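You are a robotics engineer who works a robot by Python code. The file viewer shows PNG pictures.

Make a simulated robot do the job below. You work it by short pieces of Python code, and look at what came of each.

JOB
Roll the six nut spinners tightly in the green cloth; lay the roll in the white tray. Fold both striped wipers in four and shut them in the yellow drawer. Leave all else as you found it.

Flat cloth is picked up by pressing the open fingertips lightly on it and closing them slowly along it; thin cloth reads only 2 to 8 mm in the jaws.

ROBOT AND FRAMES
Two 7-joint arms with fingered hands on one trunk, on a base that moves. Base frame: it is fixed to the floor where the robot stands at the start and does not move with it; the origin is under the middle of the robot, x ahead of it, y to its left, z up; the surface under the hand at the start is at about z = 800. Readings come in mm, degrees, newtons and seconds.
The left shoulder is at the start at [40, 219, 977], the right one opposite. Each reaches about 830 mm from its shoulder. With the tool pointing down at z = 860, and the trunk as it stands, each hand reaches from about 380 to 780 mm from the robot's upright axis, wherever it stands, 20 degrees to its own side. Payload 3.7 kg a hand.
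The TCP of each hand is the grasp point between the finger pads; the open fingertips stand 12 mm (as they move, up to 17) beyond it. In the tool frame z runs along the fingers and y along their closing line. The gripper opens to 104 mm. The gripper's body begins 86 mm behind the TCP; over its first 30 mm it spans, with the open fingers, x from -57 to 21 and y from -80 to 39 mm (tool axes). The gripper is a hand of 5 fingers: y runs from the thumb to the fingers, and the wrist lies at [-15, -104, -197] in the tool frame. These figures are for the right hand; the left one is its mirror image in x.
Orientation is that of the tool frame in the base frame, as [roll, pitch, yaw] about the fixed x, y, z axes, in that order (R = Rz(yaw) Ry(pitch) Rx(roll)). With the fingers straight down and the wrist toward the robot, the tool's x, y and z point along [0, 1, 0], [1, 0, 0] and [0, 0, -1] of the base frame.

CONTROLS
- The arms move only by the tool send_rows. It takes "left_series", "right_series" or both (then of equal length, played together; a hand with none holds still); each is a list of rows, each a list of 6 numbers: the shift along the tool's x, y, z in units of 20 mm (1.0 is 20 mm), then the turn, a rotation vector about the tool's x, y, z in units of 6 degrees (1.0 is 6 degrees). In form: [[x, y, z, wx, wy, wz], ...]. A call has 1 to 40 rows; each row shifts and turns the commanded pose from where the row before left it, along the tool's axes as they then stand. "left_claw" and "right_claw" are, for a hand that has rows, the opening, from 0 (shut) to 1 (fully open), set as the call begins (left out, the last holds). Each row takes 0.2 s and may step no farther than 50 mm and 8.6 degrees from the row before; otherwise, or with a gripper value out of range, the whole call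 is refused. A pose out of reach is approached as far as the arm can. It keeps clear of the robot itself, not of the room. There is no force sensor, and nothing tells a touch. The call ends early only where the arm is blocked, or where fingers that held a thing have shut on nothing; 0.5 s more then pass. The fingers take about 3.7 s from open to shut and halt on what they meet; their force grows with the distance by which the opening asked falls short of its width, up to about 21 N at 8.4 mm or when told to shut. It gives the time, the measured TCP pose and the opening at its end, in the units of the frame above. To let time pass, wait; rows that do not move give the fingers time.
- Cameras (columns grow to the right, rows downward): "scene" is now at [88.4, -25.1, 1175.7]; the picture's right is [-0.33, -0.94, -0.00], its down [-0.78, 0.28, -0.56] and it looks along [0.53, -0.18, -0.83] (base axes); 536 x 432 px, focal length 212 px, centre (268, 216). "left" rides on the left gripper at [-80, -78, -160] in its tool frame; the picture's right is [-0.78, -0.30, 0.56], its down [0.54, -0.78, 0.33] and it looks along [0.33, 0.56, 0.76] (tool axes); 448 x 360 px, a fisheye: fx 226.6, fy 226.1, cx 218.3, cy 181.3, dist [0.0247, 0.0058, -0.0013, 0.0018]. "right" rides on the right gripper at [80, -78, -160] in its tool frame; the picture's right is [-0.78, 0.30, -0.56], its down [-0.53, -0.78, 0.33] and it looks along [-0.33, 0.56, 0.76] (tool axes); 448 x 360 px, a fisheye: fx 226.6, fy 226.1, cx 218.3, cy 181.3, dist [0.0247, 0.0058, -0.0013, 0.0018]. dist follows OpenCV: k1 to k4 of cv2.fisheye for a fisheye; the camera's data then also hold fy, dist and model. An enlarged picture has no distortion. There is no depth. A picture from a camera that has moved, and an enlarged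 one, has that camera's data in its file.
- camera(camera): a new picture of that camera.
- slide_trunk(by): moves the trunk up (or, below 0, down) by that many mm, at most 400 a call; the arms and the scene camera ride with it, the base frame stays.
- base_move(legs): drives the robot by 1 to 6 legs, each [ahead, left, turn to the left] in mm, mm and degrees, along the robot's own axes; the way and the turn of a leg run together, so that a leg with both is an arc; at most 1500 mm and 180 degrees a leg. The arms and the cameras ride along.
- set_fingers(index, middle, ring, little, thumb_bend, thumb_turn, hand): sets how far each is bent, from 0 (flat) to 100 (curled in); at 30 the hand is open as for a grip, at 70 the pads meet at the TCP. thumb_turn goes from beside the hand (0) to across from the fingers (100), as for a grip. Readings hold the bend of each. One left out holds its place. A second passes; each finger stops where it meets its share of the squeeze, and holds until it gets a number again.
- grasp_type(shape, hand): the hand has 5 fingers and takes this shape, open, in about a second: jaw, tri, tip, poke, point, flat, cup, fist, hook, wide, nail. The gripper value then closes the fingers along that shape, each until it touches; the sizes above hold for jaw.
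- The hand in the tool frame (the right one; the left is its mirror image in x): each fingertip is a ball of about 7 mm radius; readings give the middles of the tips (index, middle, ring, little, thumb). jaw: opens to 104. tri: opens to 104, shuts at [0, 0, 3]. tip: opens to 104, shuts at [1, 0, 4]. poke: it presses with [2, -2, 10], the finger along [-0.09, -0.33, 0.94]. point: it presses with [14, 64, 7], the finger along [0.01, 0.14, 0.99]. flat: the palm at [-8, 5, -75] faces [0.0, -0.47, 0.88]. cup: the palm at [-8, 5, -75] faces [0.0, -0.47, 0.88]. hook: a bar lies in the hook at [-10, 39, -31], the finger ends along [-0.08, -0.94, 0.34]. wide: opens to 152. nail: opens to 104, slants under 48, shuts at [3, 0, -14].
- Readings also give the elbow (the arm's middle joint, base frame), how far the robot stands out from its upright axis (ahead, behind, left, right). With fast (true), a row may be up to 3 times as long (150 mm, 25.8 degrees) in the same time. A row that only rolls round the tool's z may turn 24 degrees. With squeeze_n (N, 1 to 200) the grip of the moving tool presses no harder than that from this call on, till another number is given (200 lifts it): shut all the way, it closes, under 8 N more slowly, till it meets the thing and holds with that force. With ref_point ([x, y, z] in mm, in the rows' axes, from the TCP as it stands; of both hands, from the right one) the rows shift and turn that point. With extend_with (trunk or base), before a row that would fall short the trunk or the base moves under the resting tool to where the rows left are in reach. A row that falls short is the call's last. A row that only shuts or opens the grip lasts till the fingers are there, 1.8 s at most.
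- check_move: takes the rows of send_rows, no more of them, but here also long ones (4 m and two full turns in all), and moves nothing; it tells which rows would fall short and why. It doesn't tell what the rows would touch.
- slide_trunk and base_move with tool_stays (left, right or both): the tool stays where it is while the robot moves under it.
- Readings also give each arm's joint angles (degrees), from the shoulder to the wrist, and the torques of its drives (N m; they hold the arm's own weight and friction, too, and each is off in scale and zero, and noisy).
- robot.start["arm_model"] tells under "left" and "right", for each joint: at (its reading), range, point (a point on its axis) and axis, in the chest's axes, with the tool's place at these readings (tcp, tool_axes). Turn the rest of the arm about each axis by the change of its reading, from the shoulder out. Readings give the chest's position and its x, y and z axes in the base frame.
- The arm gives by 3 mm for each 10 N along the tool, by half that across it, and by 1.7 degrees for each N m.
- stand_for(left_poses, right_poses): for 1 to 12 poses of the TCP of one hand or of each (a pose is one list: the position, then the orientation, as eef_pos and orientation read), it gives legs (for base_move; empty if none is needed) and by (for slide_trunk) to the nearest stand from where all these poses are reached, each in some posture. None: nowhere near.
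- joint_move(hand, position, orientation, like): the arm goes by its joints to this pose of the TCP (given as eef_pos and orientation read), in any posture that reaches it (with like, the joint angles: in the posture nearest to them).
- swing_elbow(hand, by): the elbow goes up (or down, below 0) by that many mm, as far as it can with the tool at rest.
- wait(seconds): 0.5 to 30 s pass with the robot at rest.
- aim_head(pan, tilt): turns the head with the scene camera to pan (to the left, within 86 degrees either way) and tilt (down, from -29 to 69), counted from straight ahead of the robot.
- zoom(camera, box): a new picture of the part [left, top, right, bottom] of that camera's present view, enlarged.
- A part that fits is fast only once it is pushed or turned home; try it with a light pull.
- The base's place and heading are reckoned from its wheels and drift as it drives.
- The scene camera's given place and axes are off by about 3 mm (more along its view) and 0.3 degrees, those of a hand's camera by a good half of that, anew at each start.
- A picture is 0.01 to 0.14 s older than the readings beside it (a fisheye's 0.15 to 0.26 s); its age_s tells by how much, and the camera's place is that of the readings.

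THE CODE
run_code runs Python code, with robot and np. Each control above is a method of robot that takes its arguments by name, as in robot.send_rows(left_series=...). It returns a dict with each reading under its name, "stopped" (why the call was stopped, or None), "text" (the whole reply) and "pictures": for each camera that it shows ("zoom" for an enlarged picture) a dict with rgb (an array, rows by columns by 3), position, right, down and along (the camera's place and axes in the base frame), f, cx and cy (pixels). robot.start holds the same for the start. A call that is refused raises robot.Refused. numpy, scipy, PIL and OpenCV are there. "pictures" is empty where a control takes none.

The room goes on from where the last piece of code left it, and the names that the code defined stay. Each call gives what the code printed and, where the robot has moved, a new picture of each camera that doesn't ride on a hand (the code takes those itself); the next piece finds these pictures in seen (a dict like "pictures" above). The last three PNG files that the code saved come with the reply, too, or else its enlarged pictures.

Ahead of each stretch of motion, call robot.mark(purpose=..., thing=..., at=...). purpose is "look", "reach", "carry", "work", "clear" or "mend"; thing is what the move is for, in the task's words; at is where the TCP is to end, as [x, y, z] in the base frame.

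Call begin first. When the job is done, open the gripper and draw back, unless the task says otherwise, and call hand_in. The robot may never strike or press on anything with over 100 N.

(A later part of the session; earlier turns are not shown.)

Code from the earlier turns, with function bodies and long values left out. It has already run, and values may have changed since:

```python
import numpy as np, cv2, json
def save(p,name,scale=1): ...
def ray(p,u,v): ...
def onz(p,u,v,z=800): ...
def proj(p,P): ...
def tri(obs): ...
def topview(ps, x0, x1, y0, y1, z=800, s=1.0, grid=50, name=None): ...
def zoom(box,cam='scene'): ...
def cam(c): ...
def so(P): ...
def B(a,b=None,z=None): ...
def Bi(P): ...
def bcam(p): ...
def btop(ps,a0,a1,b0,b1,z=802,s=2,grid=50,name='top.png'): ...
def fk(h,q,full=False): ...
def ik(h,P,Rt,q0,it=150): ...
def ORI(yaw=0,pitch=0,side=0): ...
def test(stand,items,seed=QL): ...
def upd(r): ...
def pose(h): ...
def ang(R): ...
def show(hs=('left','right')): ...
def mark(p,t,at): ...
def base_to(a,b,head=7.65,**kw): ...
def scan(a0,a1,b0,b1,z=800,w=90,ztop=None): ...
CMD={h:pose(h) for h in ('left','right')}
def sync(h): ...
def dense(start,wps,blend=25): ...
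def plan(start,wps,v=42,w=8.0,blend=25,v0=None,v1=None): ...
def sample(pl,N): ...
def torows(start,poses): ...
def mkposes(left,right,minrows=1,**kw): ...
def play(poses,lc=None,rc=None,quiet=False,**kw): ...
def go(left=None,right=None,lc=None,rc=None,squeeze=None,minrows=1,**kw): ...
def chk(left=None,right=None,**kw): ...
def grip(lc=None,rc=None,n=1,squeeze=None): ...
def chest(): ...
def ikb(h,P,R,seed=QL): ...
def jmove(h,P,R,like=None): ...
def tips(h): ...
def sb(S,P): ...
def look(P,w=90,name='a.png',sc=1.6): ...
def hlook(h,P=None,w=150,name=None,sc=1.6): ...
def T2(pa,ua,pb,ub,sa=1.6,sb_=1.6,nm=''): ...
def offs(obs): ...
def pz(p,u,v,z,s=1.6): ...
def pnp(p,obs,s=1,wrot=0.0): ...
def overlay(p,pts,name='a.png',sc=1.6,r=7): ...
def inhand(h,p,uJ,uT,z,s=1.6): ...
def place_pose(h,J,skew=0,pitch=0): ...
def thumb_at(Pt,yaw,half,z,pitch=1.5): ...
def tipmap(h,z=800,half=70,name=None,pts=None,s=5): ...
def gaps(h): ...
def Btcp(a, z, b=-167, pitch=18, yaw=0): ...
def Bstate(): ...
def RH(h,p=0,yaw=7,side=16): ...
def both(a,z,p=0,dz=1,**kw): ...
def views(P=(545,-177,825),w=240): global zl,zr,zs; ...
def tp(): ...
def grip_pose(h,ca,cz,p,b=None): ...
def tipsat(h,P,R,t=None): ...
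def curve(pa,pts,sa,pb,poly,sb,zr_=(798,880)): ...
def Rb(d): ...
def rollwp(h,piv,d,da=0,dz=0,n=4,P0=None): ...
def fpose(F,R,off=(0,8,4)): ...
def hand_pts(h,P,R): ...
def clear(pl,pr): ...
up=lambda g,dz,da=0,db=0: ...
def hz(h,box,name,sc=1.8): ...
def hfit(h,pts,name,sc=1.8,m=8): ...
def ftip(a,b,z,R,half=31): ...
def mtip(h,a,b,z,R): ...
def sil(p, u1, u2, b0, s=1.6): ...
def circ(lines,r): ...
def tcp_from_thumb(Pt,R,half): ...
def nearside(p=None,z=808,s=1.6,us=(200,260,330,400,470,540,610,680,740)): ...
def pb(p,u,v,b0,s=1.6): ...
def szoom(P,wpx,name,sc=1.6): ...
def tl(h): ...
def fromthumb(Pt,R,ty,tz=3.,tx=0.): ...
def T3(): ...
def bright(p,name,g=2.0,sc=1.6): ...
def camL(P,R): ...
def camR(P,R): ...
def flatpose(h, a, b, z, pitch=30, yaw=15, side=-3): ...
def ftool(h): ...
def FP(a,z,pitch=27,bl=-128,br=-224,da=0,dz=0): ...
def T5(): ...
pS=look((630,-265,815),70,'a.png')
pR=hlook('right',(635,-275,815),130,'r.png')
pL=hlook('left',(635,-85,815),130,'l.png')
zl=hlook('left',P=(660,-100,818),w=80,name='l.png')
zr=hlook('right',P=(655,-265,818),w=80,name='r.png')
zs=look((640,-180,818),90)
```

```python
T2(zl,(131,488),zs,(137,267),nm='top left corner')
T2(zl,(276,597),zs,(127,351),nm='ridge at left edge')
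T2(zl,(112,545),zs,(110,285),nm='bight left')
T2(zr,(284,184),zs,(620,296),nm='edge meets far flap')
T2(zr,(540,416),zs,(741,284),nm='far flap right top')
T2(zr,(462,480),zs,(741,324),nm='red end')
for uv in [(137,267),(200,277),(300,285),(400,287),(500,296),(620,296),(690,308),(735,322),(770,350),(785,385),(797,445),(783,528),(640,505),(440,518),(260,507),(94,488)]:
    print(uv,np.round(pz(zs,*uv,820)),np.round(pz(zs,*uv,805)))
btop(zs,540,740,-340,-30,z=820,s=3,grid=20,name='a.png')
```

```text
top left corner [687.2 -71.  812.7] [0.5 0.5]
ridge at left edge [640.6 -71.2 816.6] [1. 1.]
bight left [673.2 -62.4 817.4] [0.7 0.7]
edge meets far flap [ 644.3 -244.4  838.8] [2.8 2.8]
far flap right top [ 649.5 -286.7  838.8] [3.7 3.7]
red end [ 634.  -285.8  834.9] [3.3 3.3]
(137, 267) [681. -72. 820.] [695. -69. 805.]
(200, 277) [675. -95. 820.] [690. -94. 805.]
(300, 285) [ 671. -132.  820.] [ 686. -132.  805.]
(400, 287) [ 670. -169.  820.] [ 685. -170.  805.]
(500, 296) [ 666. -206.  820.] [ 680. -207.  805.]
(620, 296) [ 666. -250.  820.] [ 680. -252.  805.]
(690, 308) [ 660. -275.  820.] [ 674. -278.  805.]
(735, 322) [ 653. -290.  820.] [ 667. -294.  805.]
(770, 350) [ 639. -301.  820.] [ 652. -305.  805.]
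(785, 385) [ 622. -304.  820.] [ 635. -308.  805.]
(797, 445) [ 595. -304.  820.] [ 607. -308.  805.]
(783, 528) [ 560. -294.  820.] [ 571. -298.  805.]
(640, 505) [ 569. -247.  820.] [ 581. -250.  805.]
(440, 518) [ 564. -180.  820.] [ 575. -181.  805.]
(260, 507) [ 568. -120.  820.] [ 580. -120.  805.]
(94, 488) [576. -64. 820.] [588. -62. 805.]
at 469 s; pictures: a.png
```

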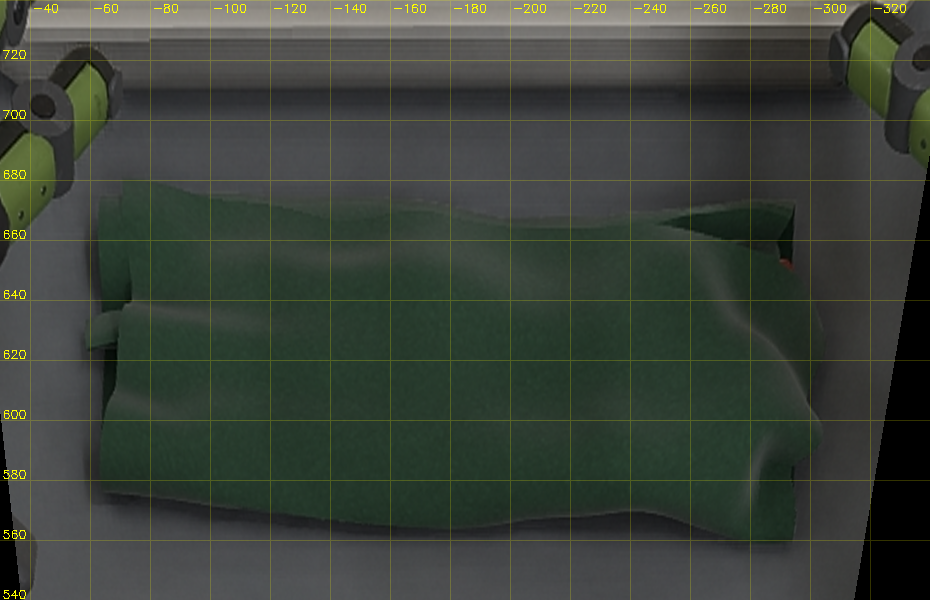

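```python
zl2=hlook('left',P=(635,-270,818),w=110,name='l.png'); bright(zl2,'l.png',1.6)
zr2=hlook('right',P=(625,-270,818),w=130,name='r.png'); bright(zr2,'r.png',1.8)
bright(zs,'a.png',1.6)
```

```text
at 469 s; pictures: l.png, r.png, a.png
```

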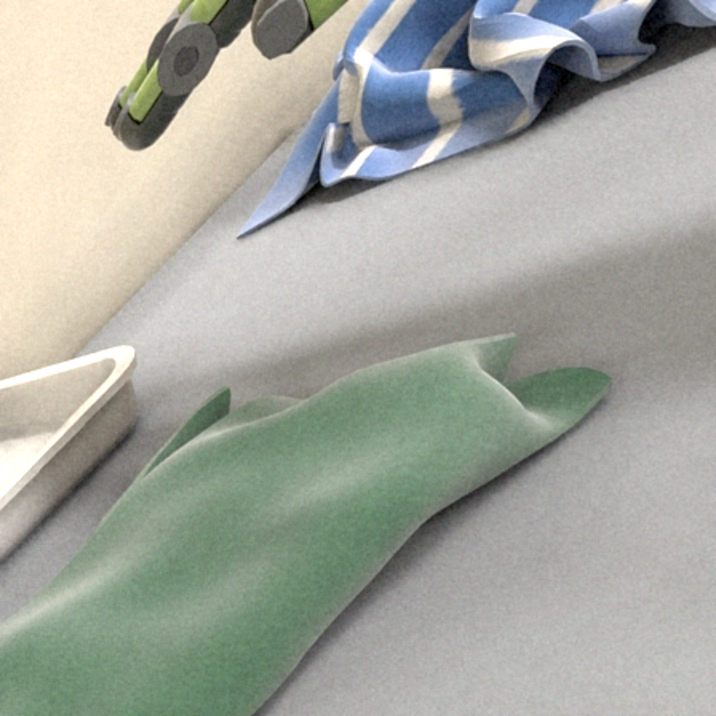

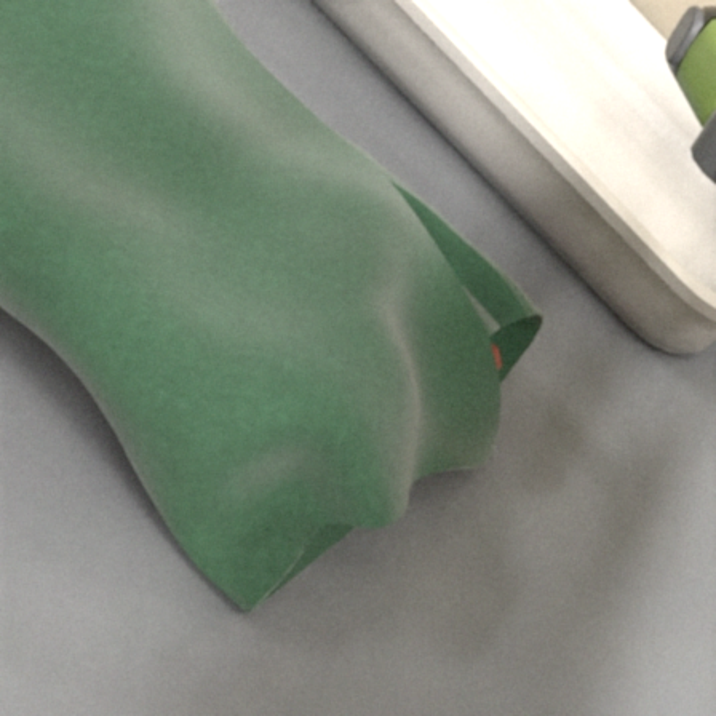

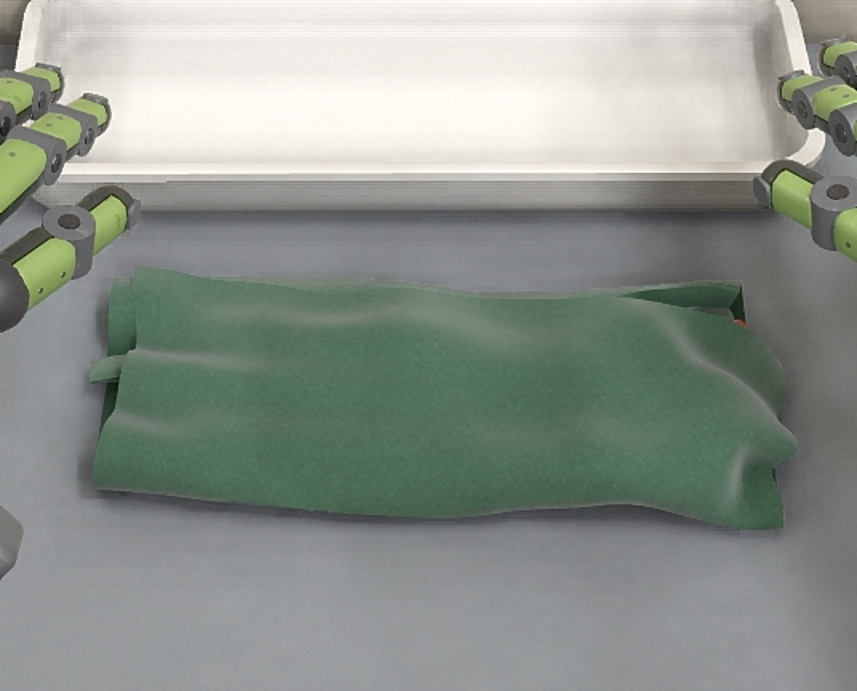

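```python
T2(zl2,(228,387),zs,(741,284),nm='far flap top L-S'); T2(zl2,(228,387),zr2,(541,317),nm='  L-R')
T2(zl2,(514,335),zs,(797,445),nm='bump L-S'); T2(zl2,(514,335),zr2,(395,521),nm='  L-R')
T2(zl2,(611,378),zs,(783,528),nm='near fold L-S'); T2(zl2,(611,378),zr2,(247,610),nm='  L-R')
T2(zl2,(143,475),zs,(620,296),nm='meet L-S'); T2(zl2,(143,475),zr2,(393,182),nm='  L-R')
```

```text
far flap top L-S [ 663.7 -293.4  825.5] [2.1 2.1]
  L-R [ 653.7 -283.8  830.8] [0.8 0.8]
bump L-S [ 595.2 -304.6  816.8] [2. 2.]
  L-R [ 589.1 -294.4  822.9] [1.8 1.8]
near fold L-S [ 571.9 -298.4  803.3] [0.2 0.2]
  L-R [ 567.1 -288.2  810.1] [0.4 0.4]
meet L-S [ 658.2 -248.4  826.9] [0.7 0.7]
  L-R [ 650.1 -241.4  831.6] [0. 0.]
at 469 s; pictures: none, as the robot has not moved
```

```python
mark('mend','green cloth: open the slack top layer',(627,-233,836))
upd(robot.grasp_type(shape='tri',hand='right')); upd(robot.grasp_type(shape='tri',hand='left'))
print(CMD['left'][0],CMD['right'][0]); T3()
Rr=ORI(7,0,0); Rl=ORI(-15,10,0)
print(clear((np.array([625,-45,880.]),Rl),(np.array([627,-233,830.]),Rr)))
r=go(right=[((612,-300,872),ORI(14,10,0)),((627,-233,868),Rr),((627,-233,843),Rr)],left=[((625,-45,880),Rl)],rc=28,lc=50,minrows=14)
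T3()
views((630,-215,825),170)
```

```text
[598.64748709 -23.45635997 844.08780306] [ 598.64748709 -331.54364003  849.08780306]
L [[649.9, -49.7, 861.6], [657.4, -34.0, 859.6], [550.5, -16.0, 819.6]] 97.1 
R [[650.9, -302.9, 868.1], [657.0, -319.3, 867.9], [548.0, -348.9, 827.8]] 101.8
30.294864100543677
left 14 rows -> [625.2 -43.8 878. ] [-15.   10.   -0.3] err [ 0.2  1.2 -2. ] 0.3 open 49.5
right 14 rows -> [ 629.2 -231.8  843.6] [ 6.8 -0.2 -0.2] err [2.2 1.2 0.6] 0.3 open 28.9
L [[654.8, -61.3, 879.8], [658.9, -43.6, 878.8], [594.4, -35.3, 869.9]] 49.5 
R [[649.7, -221.1, 840.2], [651.4, -237.5, 839.4], [607.8, -234.1, 840.7]] 28.9
at 474 s; pictures: scene, l.png, r.png, a.png
```

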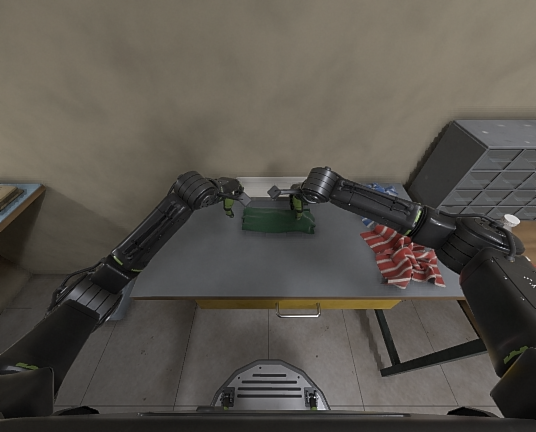

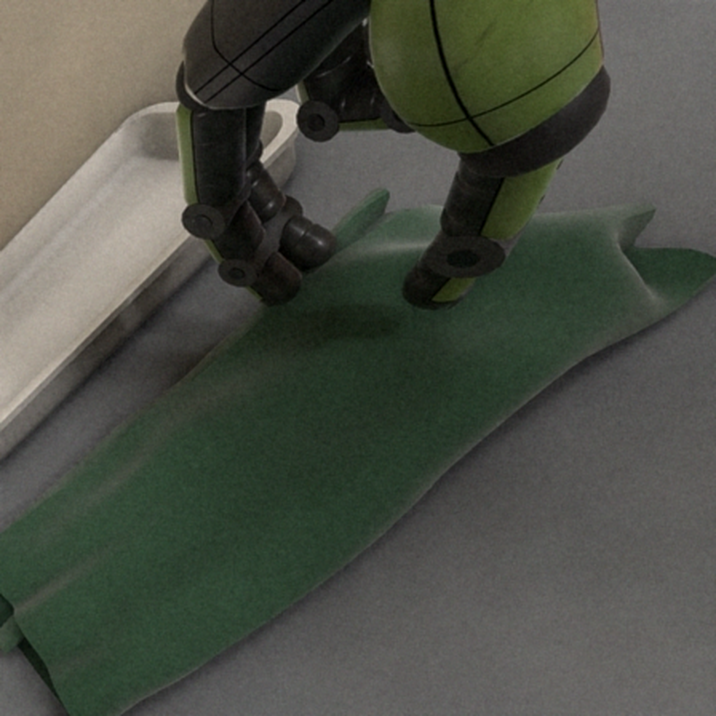

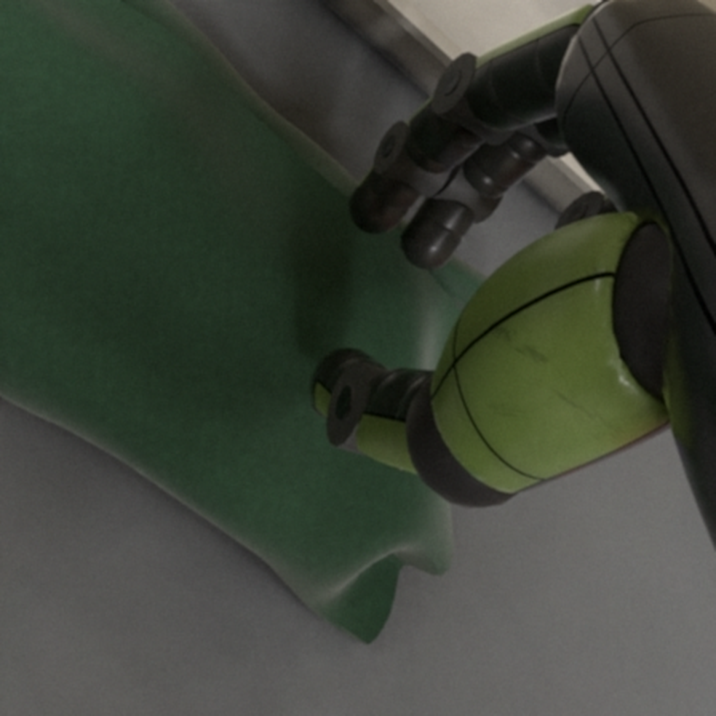

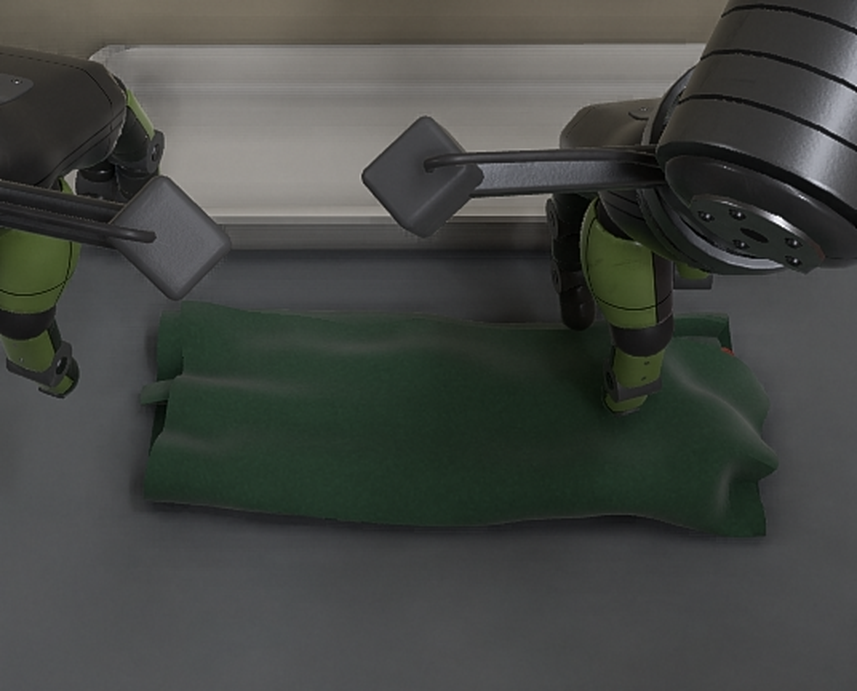

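```python
r=go(right=[((626,-233,834),Rr)],minrows=3); T3()
views((630,-235,825),110)
```

```text
right 3 rows -> [ 628.4 -231.6  834.9] [ 6.8 -0.2 -0.1] err [2.4 1.4 0.9] 0.3 open 28.9
L [[655.0, -61.5, 879.7], [659.1, -43.8, 878.7], [594.6, -35.5, 869.8]] 49.5 
R [[648.8, -220.9, 831.5], [650.5, -237.3, 830.6], [607.0, -233.9, 832.0]] 28.9
at 475 s; pictures: scene, l.png, r.png, a.png
```

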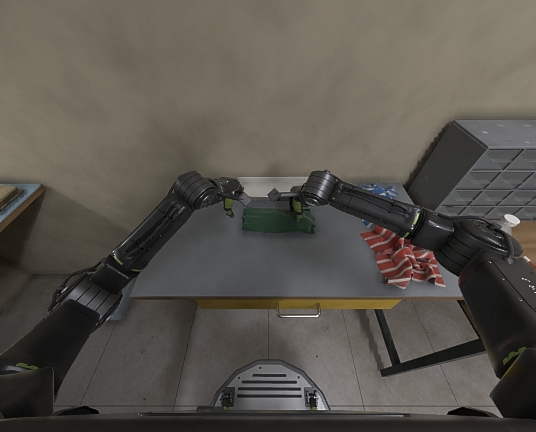

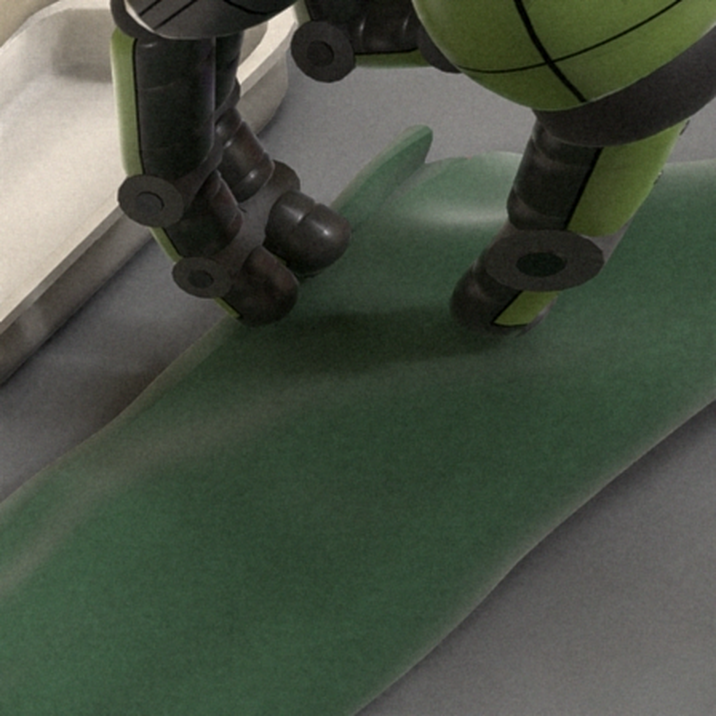

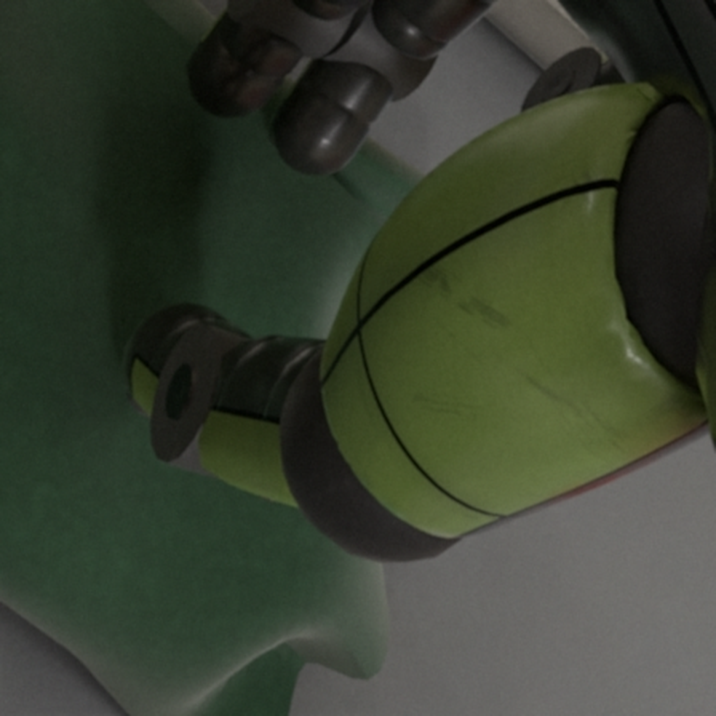

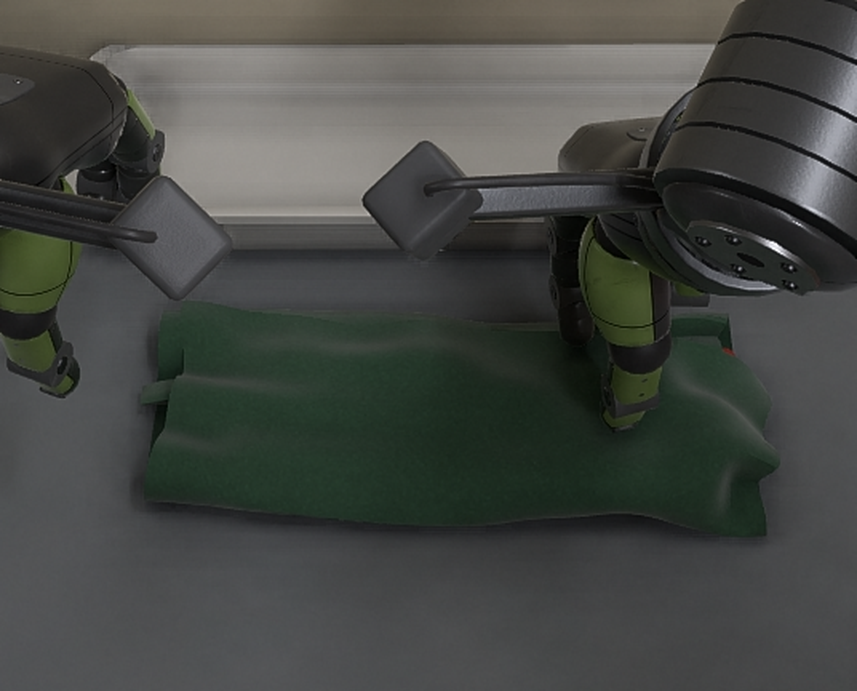

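```python
r=go(right=[((626,-233,830.5),Rr)],minrows=2); T3()
ez=pose('right')[0][2]-CMD['right'][0][2]; print(ez)
z0=830.5 if ez>1.5 else 829
r=go(right=[((635,-232,z0),Rr)],rc=0,squeeze=14,minrows=7); print(gaps('right')); T3()
views((635,-235,830),110)
```

```text
right 2 rows -> [ 628.1 -231.7  830.9] [ 6.8 -0.2 -0.2] err [2.1 1.3 0.4] 0.3 open 28.9
L [[654.9, -61.5, 879.7], [659.0, -43.8, 878.7], [594.5, -35.5, 869.8]] 49.5 
R [[648.6, -221.0, 827.5], [650.3, -237.4, 826.7], [606.8, -234.0, 828.0]] 28.9
0.39999999999997726
right 7 rows -> [ 637.8 -230.7  831. ] [ 6.8 -0.2 -0.1] err [2.8 1.3 2. ] 0.3 open 0.0
(array([12.2, 12.8]), [[9.1, -0.6, 2.5], [-8.7, 2.0, 6.4], [-0.6, -7.7, 4.4]])
L [[654.7, -61.4, 879.8], [658.8, -43.6, 878.8], [594.3, -35.4, 869.9]] 49.5 
R [[636.1, -221.7, 828.5], [640.8, -239.1, 824.6], [630.2, -232.2, 826.6]] 0.0
at 478 s; pictures: scene, l.png, r.png, a.png
```

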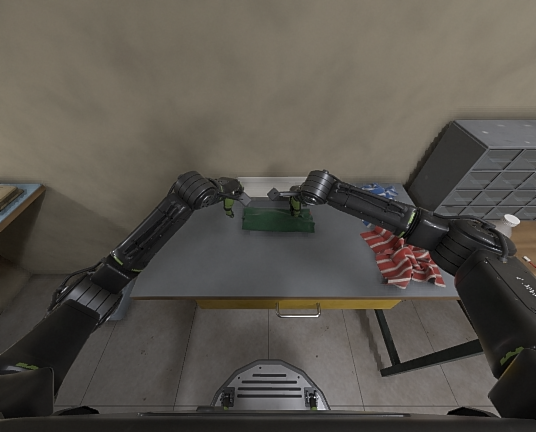

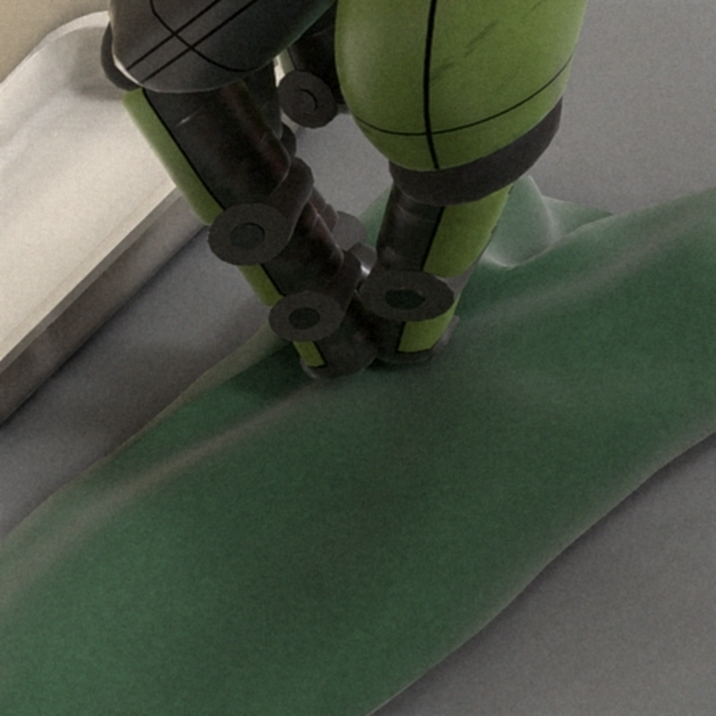

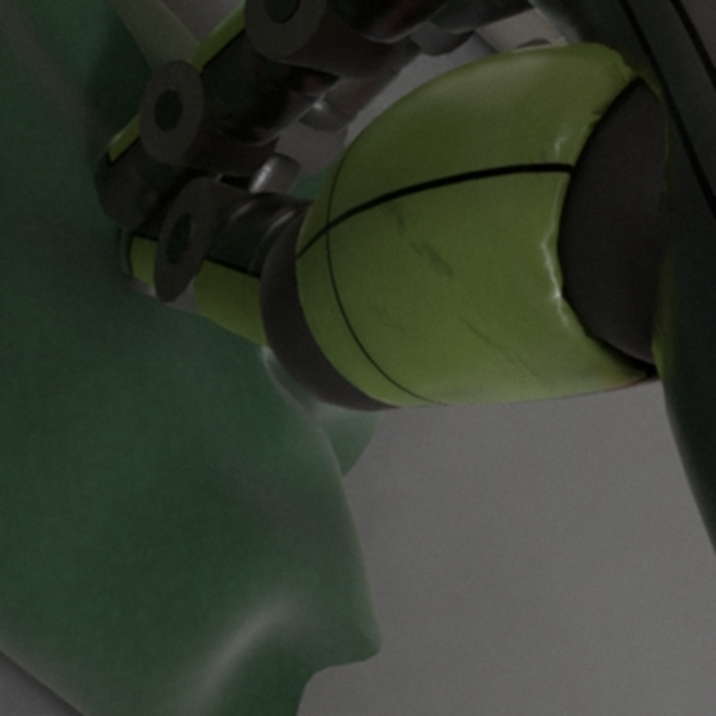

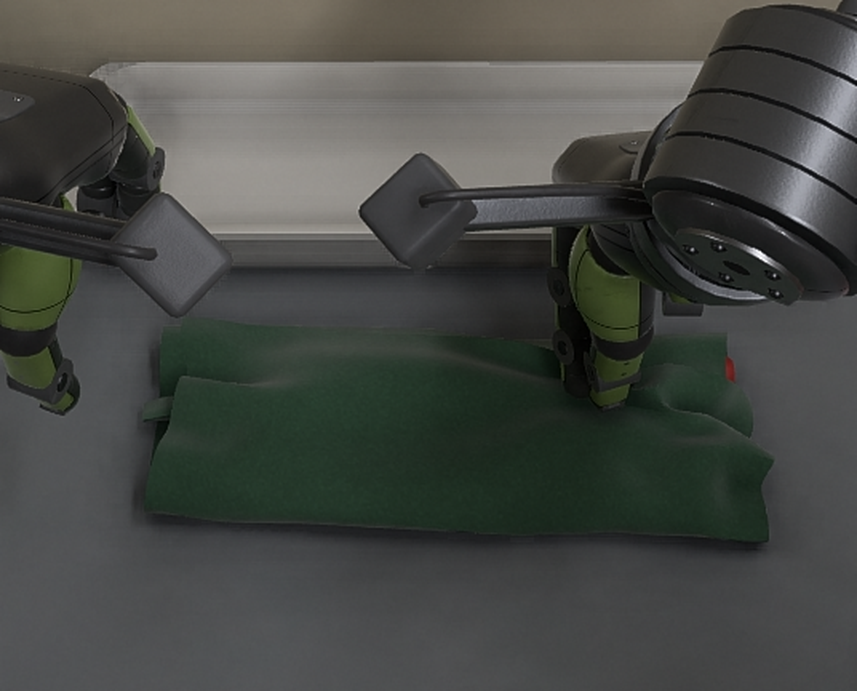

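```python
r=go(right=[((632,-232,848),Rr),((605,-232,878),ORI(7,0,8))],minrows=6); print(gaps('right')); T3()
views((630,-190,845),200)
```

```text
right 6 rows -> [ 607.2 -231.5  878.9] [ 6.8 -0.3  7.9] err [2.2 0.5 0.9] 0.4 open 0.0
(array([ 9.6, 11.9]), [[8.0, -0.9, 3.3], [-7.9, 2.1, 4.9], [0.2, -6.5, 3.5]])
L [[654.8, -61.6, 879.8], [658.9, -43.8, 878.8], [594.4, -35.6, 869.9]] 49.5 
R [[605.3, -223.3, 876.7], [610.1, -238.3, 872.9], [600.6, -231.6, 875.5]] 0.0
at 480 s; pictures: scene, l.png, r.png, a.png
```

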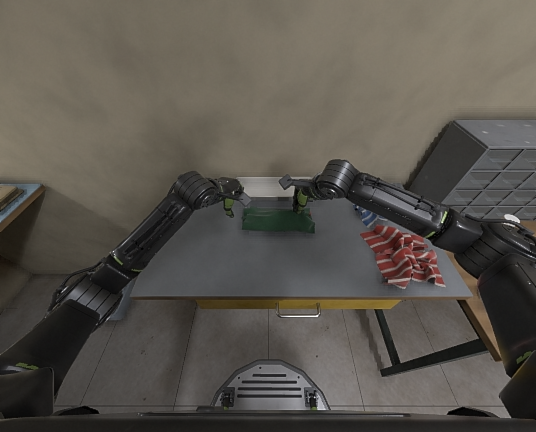

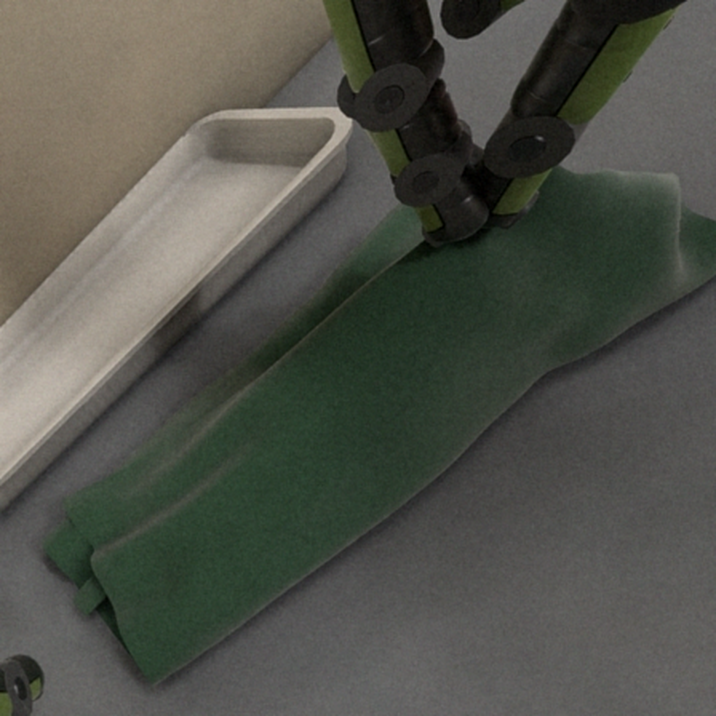

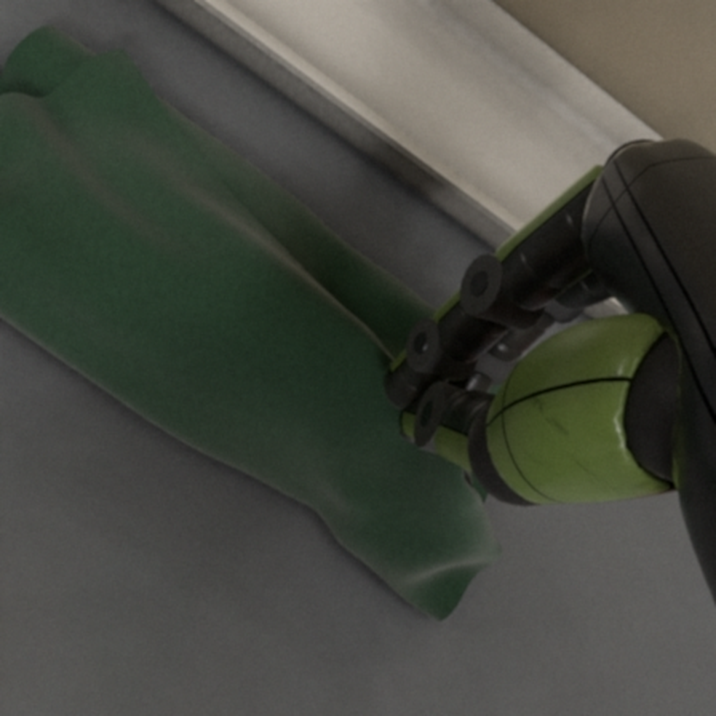

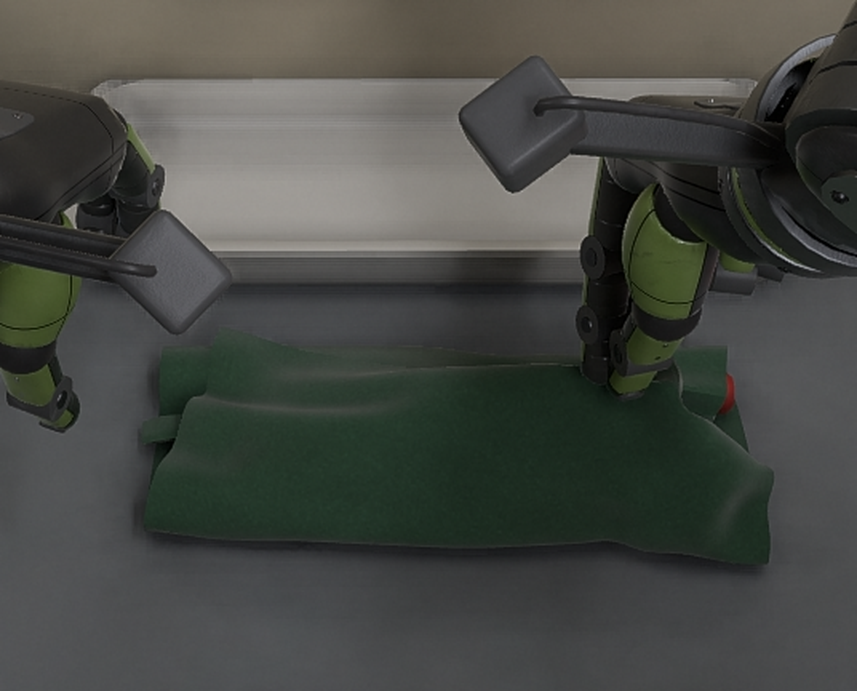

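```python
r=go(right=[((578,-234,903),ORI(7,0,14))],left=[((622,-70,885),ORI(-10,5,-8))],minrows=5); print(gaps('right')); T3()
zl=hlook('left',P=(625,-150,845),w=170,name='l.png'); bright(zl,'l.png',1.5)
zr=hlook('right',P=(625,-140,845),w=170,name='r.png'); bright(zr,'r.png',1.8)
zs=look((625,-175,845),90); bright(zs,'a.png',1.5)
```

```text
left 5 rows -> [622.2 -69.6 882.7] [-9.9  4.9 -8.1] err [ 0.2  0.4 -2.3] 0.1 open 49.5
right 5 rows -> [ 580.5 -232.8  903.8] [ 6.7 -0.3 13.9] err [2.5 1.2 0.8] 0.4 open 0.0
(array([ 9.6, 11.9]), [[8.0, -0.9, 3.3], [-7.9, 2.1, 4.9], [0.2, -6.5, 3.5]])
L [[653.0, -84.9, 882.9], [655.6, -67.1, 879.5], [590.1, -64.1, 877.5]] 49.5 
R [[578.6, -224.5, 902.5], [583.3, -239.1, 897.1], [573.9, -232.6, 900.5]] 0.0
at 481 s; pictures: scene, l.png, r.png, a.png
```

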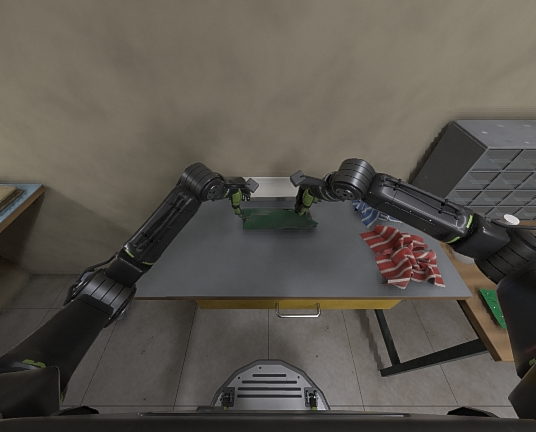

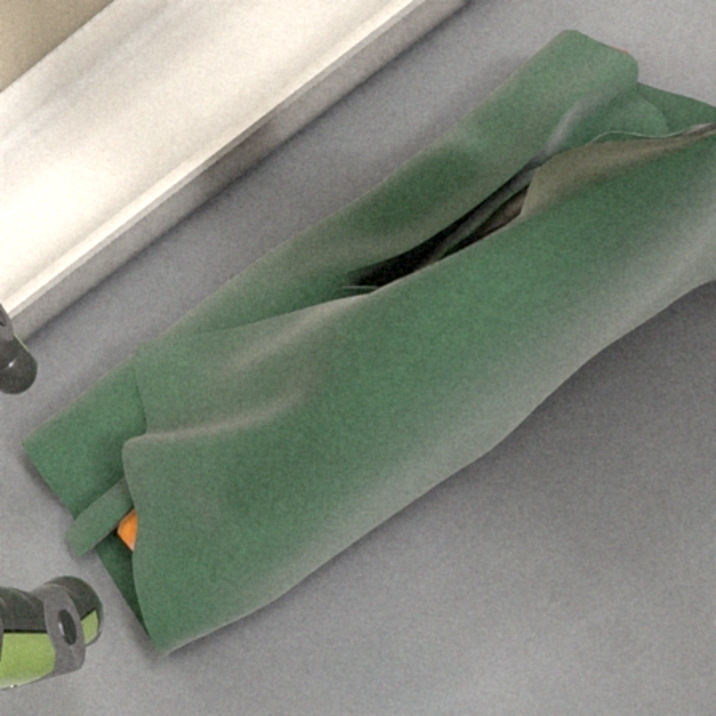

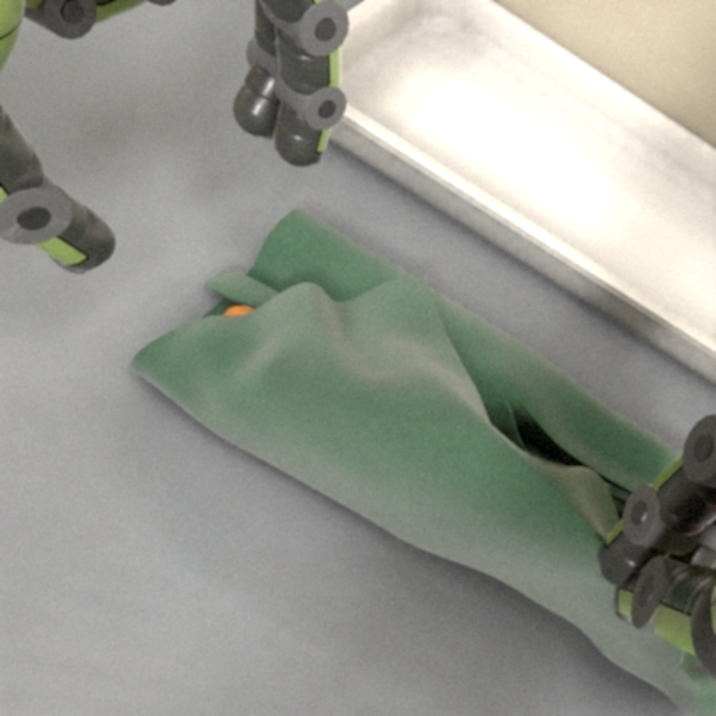

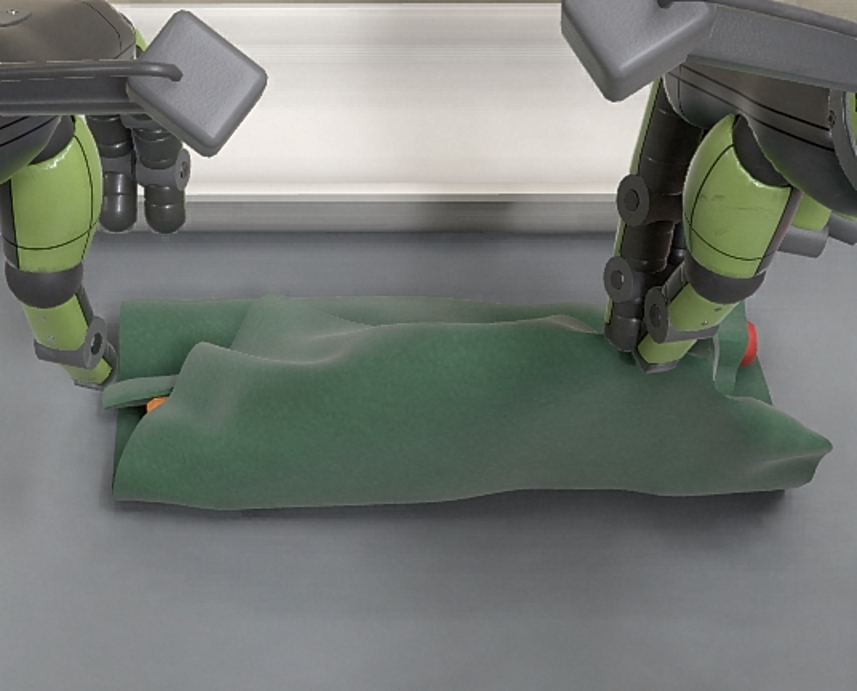

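```python
T2(zl,(135,352),zs,(265,296),nm='corner L-S'); T2(zl,(135,352),zr,(420,280),nm='corner L-R')
T2(zl,(128,440),zs,(203,343),nm='ridge L-S'); T2(zl,(128,440),zr,(310,283),nm='ridge L-R')
T2(zl,(378,290),zs,(385,325),nm='turn L-S'); T2(zl,(378,290),zr,(492,425),nm='turn L-R')
T2(zl,(535,168),zr,(597,468),nm='kink L-R')
T2(zl,(163,655),zs,(115,497),nm='near fold left'); T2(zl,(163,655),zr,(133,362),nm='near fold left L-R')
T2(zl,(122,527),zs,(152,403),nm='orange')
```

```text
corner L-S [ 675.6 -116.   820.7] [0.5 0.5]
corner L-R [ 663.8 -115.9  837.2] [0.6 0.6]
ridge L-S [644.3 -95.8 828.9] [1.1 1.1]
ridge L-R [627.4 -98.6 857.2] [0.9 0.9]
turn L-S [ 602.  -160.8  887.2] [3.7 3.7]
turn L-R [ 615.7 -172.   863.3] [1.6 1.6]
kink L-R [ 607.7 -206.2  885.6] [0.2 0.2]
near fold left [590.7 -66.4 808.2] [0.7 0.7]
near fold left L-R [580.6 -73.2 842. ] [0.1 0.1]
orange [628.3 -77.4 814.5] [0.9 0.9]
at 481 s; pictures: none, as the robot has not moved
```

```python
def fromindex(h,Pt,R,op):
    x=6 if h=='right' else -6
    return np.array(Pt,float)-R@np.array([x,op/2+8.7,3.5])
PR=CMD['right']
for side in (-10,-16,-22):
  for yaw in (-5,-15,-25):
    for pit in (-15,0):
        Rl=ORI(yaw,pit,side)
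        out=[]
        for a in (678,636):
            P=fromindex('left',(a,-150,834),Rl,50)
            out+=[round(clear((P,Rl),PR)),round(clear((P,Rl),(np.array([572,-240,900.]),ORI(12,0,24))))]
        print(side,yaw,pit,out,np.round(tipsat('left',P,Rl)).tolist())
```

```text
-10 -5 -15 [25, 46, 32, 53] [[635.0, -153.0, 834.0], [635.0, -135.0, 831.0], [572.0, -138.0, 851.0]]
-10 -5 0 [28, 51, 23, 45] [[635.0, -153.0, 834.0], [636.0, -135.0, 830.0], [570.0, -138.0, 834.0]]
-10 -15 -15 [38, 56, 33, 57] [[634.0, -153.0, 834.0], [637.0, -135.0, 831.0], [576.0, -127.0, 851.0]]
-10 -15 0 [48, 71, 29, 58] [[634.0, -153.0, 834.0], [638.0, -136.0, 830.0], [573.0, -127.0, 834.0]]
-10 -25 -15 [51, 68, 36, 64] [[634.0, -153.0, 834.0], [640.0, -136.0, 831.0], [580.0, -117.0, 851.0]]
-10 -25 0 [58, 88, 41, 68] [[634.0, -153.0, 834.0], [641.0, -136.0, 830.0], [578.0, -116.0, 834.0]]
-16 -5 -15 [43, 63, 40, 65] [[635.0, -153.0, 835.0], [634.0, -136.0, 829.0], [572.0, -138.0, 851.0]]
-16 -5 0 [47, 70, 27, 56] [[635.0, -153.0, 834.0], [636.0, -136.0, 829.0], [570.0, -138.0, 833.0]]
-16 -15 -15 [54, 73, 43, 71] [[635.0, -153.0, 835.0], [637.0, -136.0, 829.0], [575.0, -127.0, 851.0]]
-16 -15 0 [57, 87, 38, 71] [[634.0, -153.0, 834.0], [638.0, -136.0, 829.0], [573.0, -127.0, 833.0]]
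-16 -25 -15 [66, 84, 48, 77] [[634.0, -153.0, 835.0], [639.0, -136.0, 829.0], [580.0, -117.0, 851.0]]
-16 -25 0 [70, 97, 52, 73] [[634.0, -153.0, 834.0], [640.0, -137.0, 829.0], [578.0, -116.0, 833.0]]
-22 -5 -15 [61, 80, 49, 78] [[635.0, -153.0, 835.0], [634.0, -136.0, 828.0], [572.0, -138.0, 850.0]]
-22 -5 0 [57, 86, 37, 70] [[635.0, -153.0, 835.0], [636.0, -136.0, 827.0], [570.0, -138.0, 833.0]]
-22 -15 -15 [72, 90, 56, 86] [[635.0, -153.0, 835.0], [636.0, -136.0, 828.0], [575.0, -127.0, 850.0]]
-22 -15 0 [69, 100, 51, 81] [[634.0, -153.0, 835.0], [638.0, -137.0, 827.0], [573.0, -127.0, 833.0]]
-22 -25 -15 [82, 100, 64, 81] [[634.0, -153.0, 835.0], [639.0, -136.0, 828.0], [580.0, -117.0, 850.0]]
-22 -25 0 [85, 102, 66, 78] [[634.0, -153.0, 835.0], [640.0, -137.0, 827.0], [578.0, -116.0, 833.0]]
at 481 s; pictures: none, as the robot has not moved
```

```python
Rl=ORI(-10,-15,-7)
P1=fromindex('left',(681,-149,834),Rl,54); print(P1, clear((P1,Rl),CMD['right']))
mark('reach','green cloth: edge of the top layer',P1)
r=go(left=[(P1+[3,15,40],Rl),(P1,Rl)],lc=54,minrows=6); T3()
zl=hlook('left',P=(645,-150,838),w=150,name='l.png'); bright(zl,'l.png',1.5)
zr=hlook('right',P=(645,-140,838),w=130,name='r.png'); bright(zr,'r.png',1.8)
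zs=look((625,-175,845),90); bright(zs,'a.png',1.5)
```

```text
[ 648.84759941 -136.85039482  845.8890803 ] 24.011953155757624
left 6 rows -> [ 649.3 -136.6  843.8] [ -9.8 -14.8  -6.9] err [ 0.5  0.3 -2.1] 0.3 open 53.4
L [[679.3, -151.2, 832.5], [681.8, -133.7, 829.8], [616.2, -131.3, 849.8]] 53.4 
R [[578.8, -224.5, 902.5], [583.5, -239.1, 897.1], [574.1, -232.6, 900.5]] 0.0
at 483 s; pictures: scene, l.png, r.png, a.png
```

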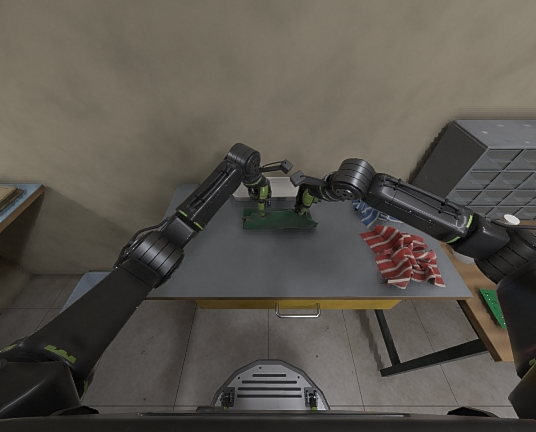

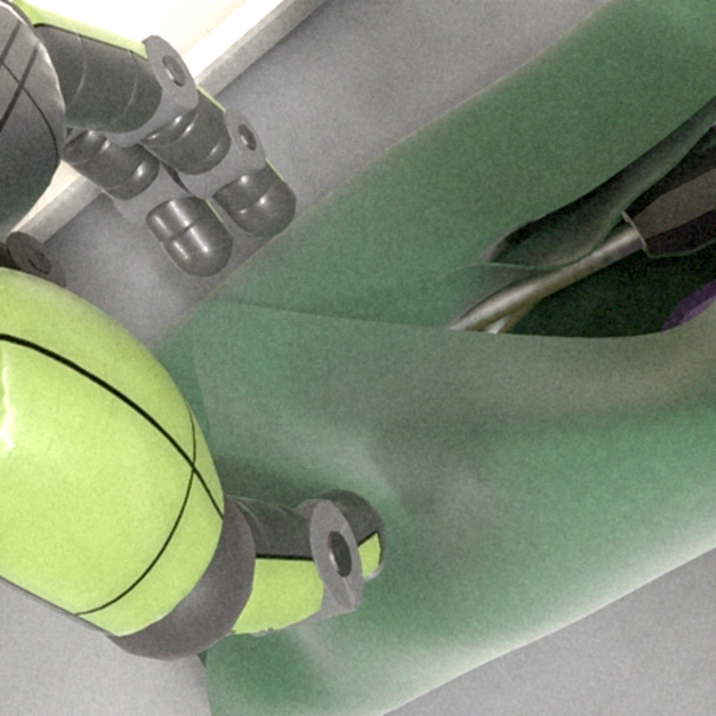

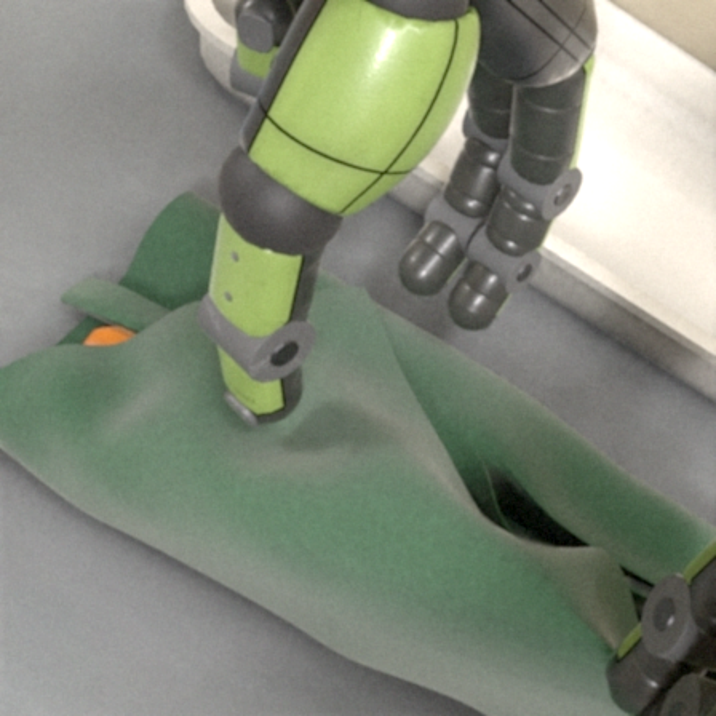

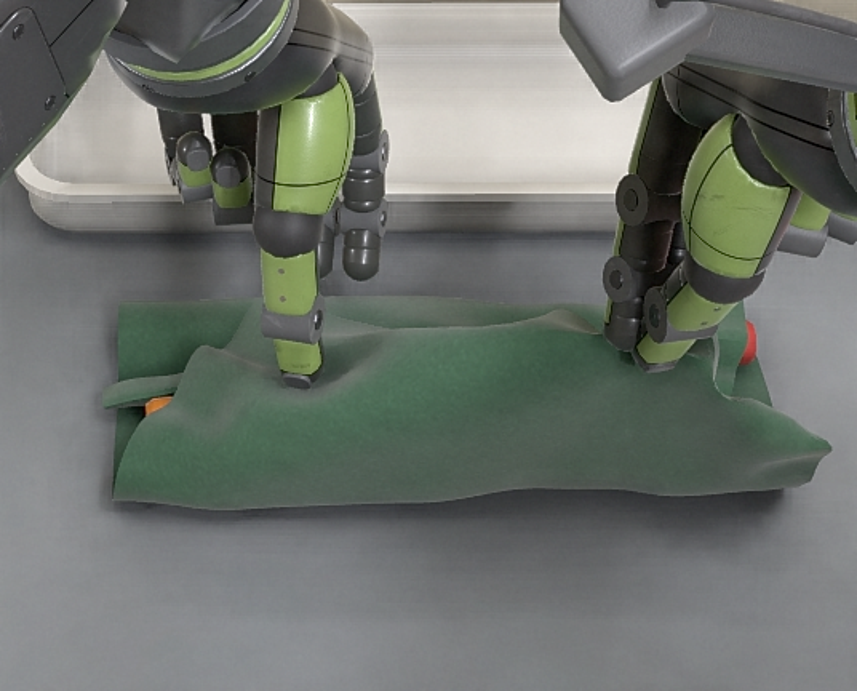

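```python
P0=CMD['left'][0]
r=go(left=[(P0+[-32,-4,0],Rl)],minrows=4); T3()
zl=hlook('left',P=(625,-150,838),w=150,name='l.png'); bright(zl,'l.png',1.5)
zr=hlook('right',P=(630,-140,838),w=130,name='r.png'); bright(zr,'r.png',1.8)
zs=look((625,-175,845),90); bright(zs,'a.png',1.5)
```

```text
left 4 rows -> [ 617.4 -141.2  843.5] [ -9.8 -14.6  -7. ] err [ 0.5 -0.4 -2.4] 0.4 open 53.4
L [[647.5, -155.9, 832.4], [650.0, -138.4, 829.6], [584.3, -136.0, 849.4]] 53.4 
R [[578.8, -224.6, 902.5], [583.5, -239.2, 897.1], [574.1, -232.7, 900.5]] 0.0
at 484 s; pictures: scene, l.png, r.png, a.png
```

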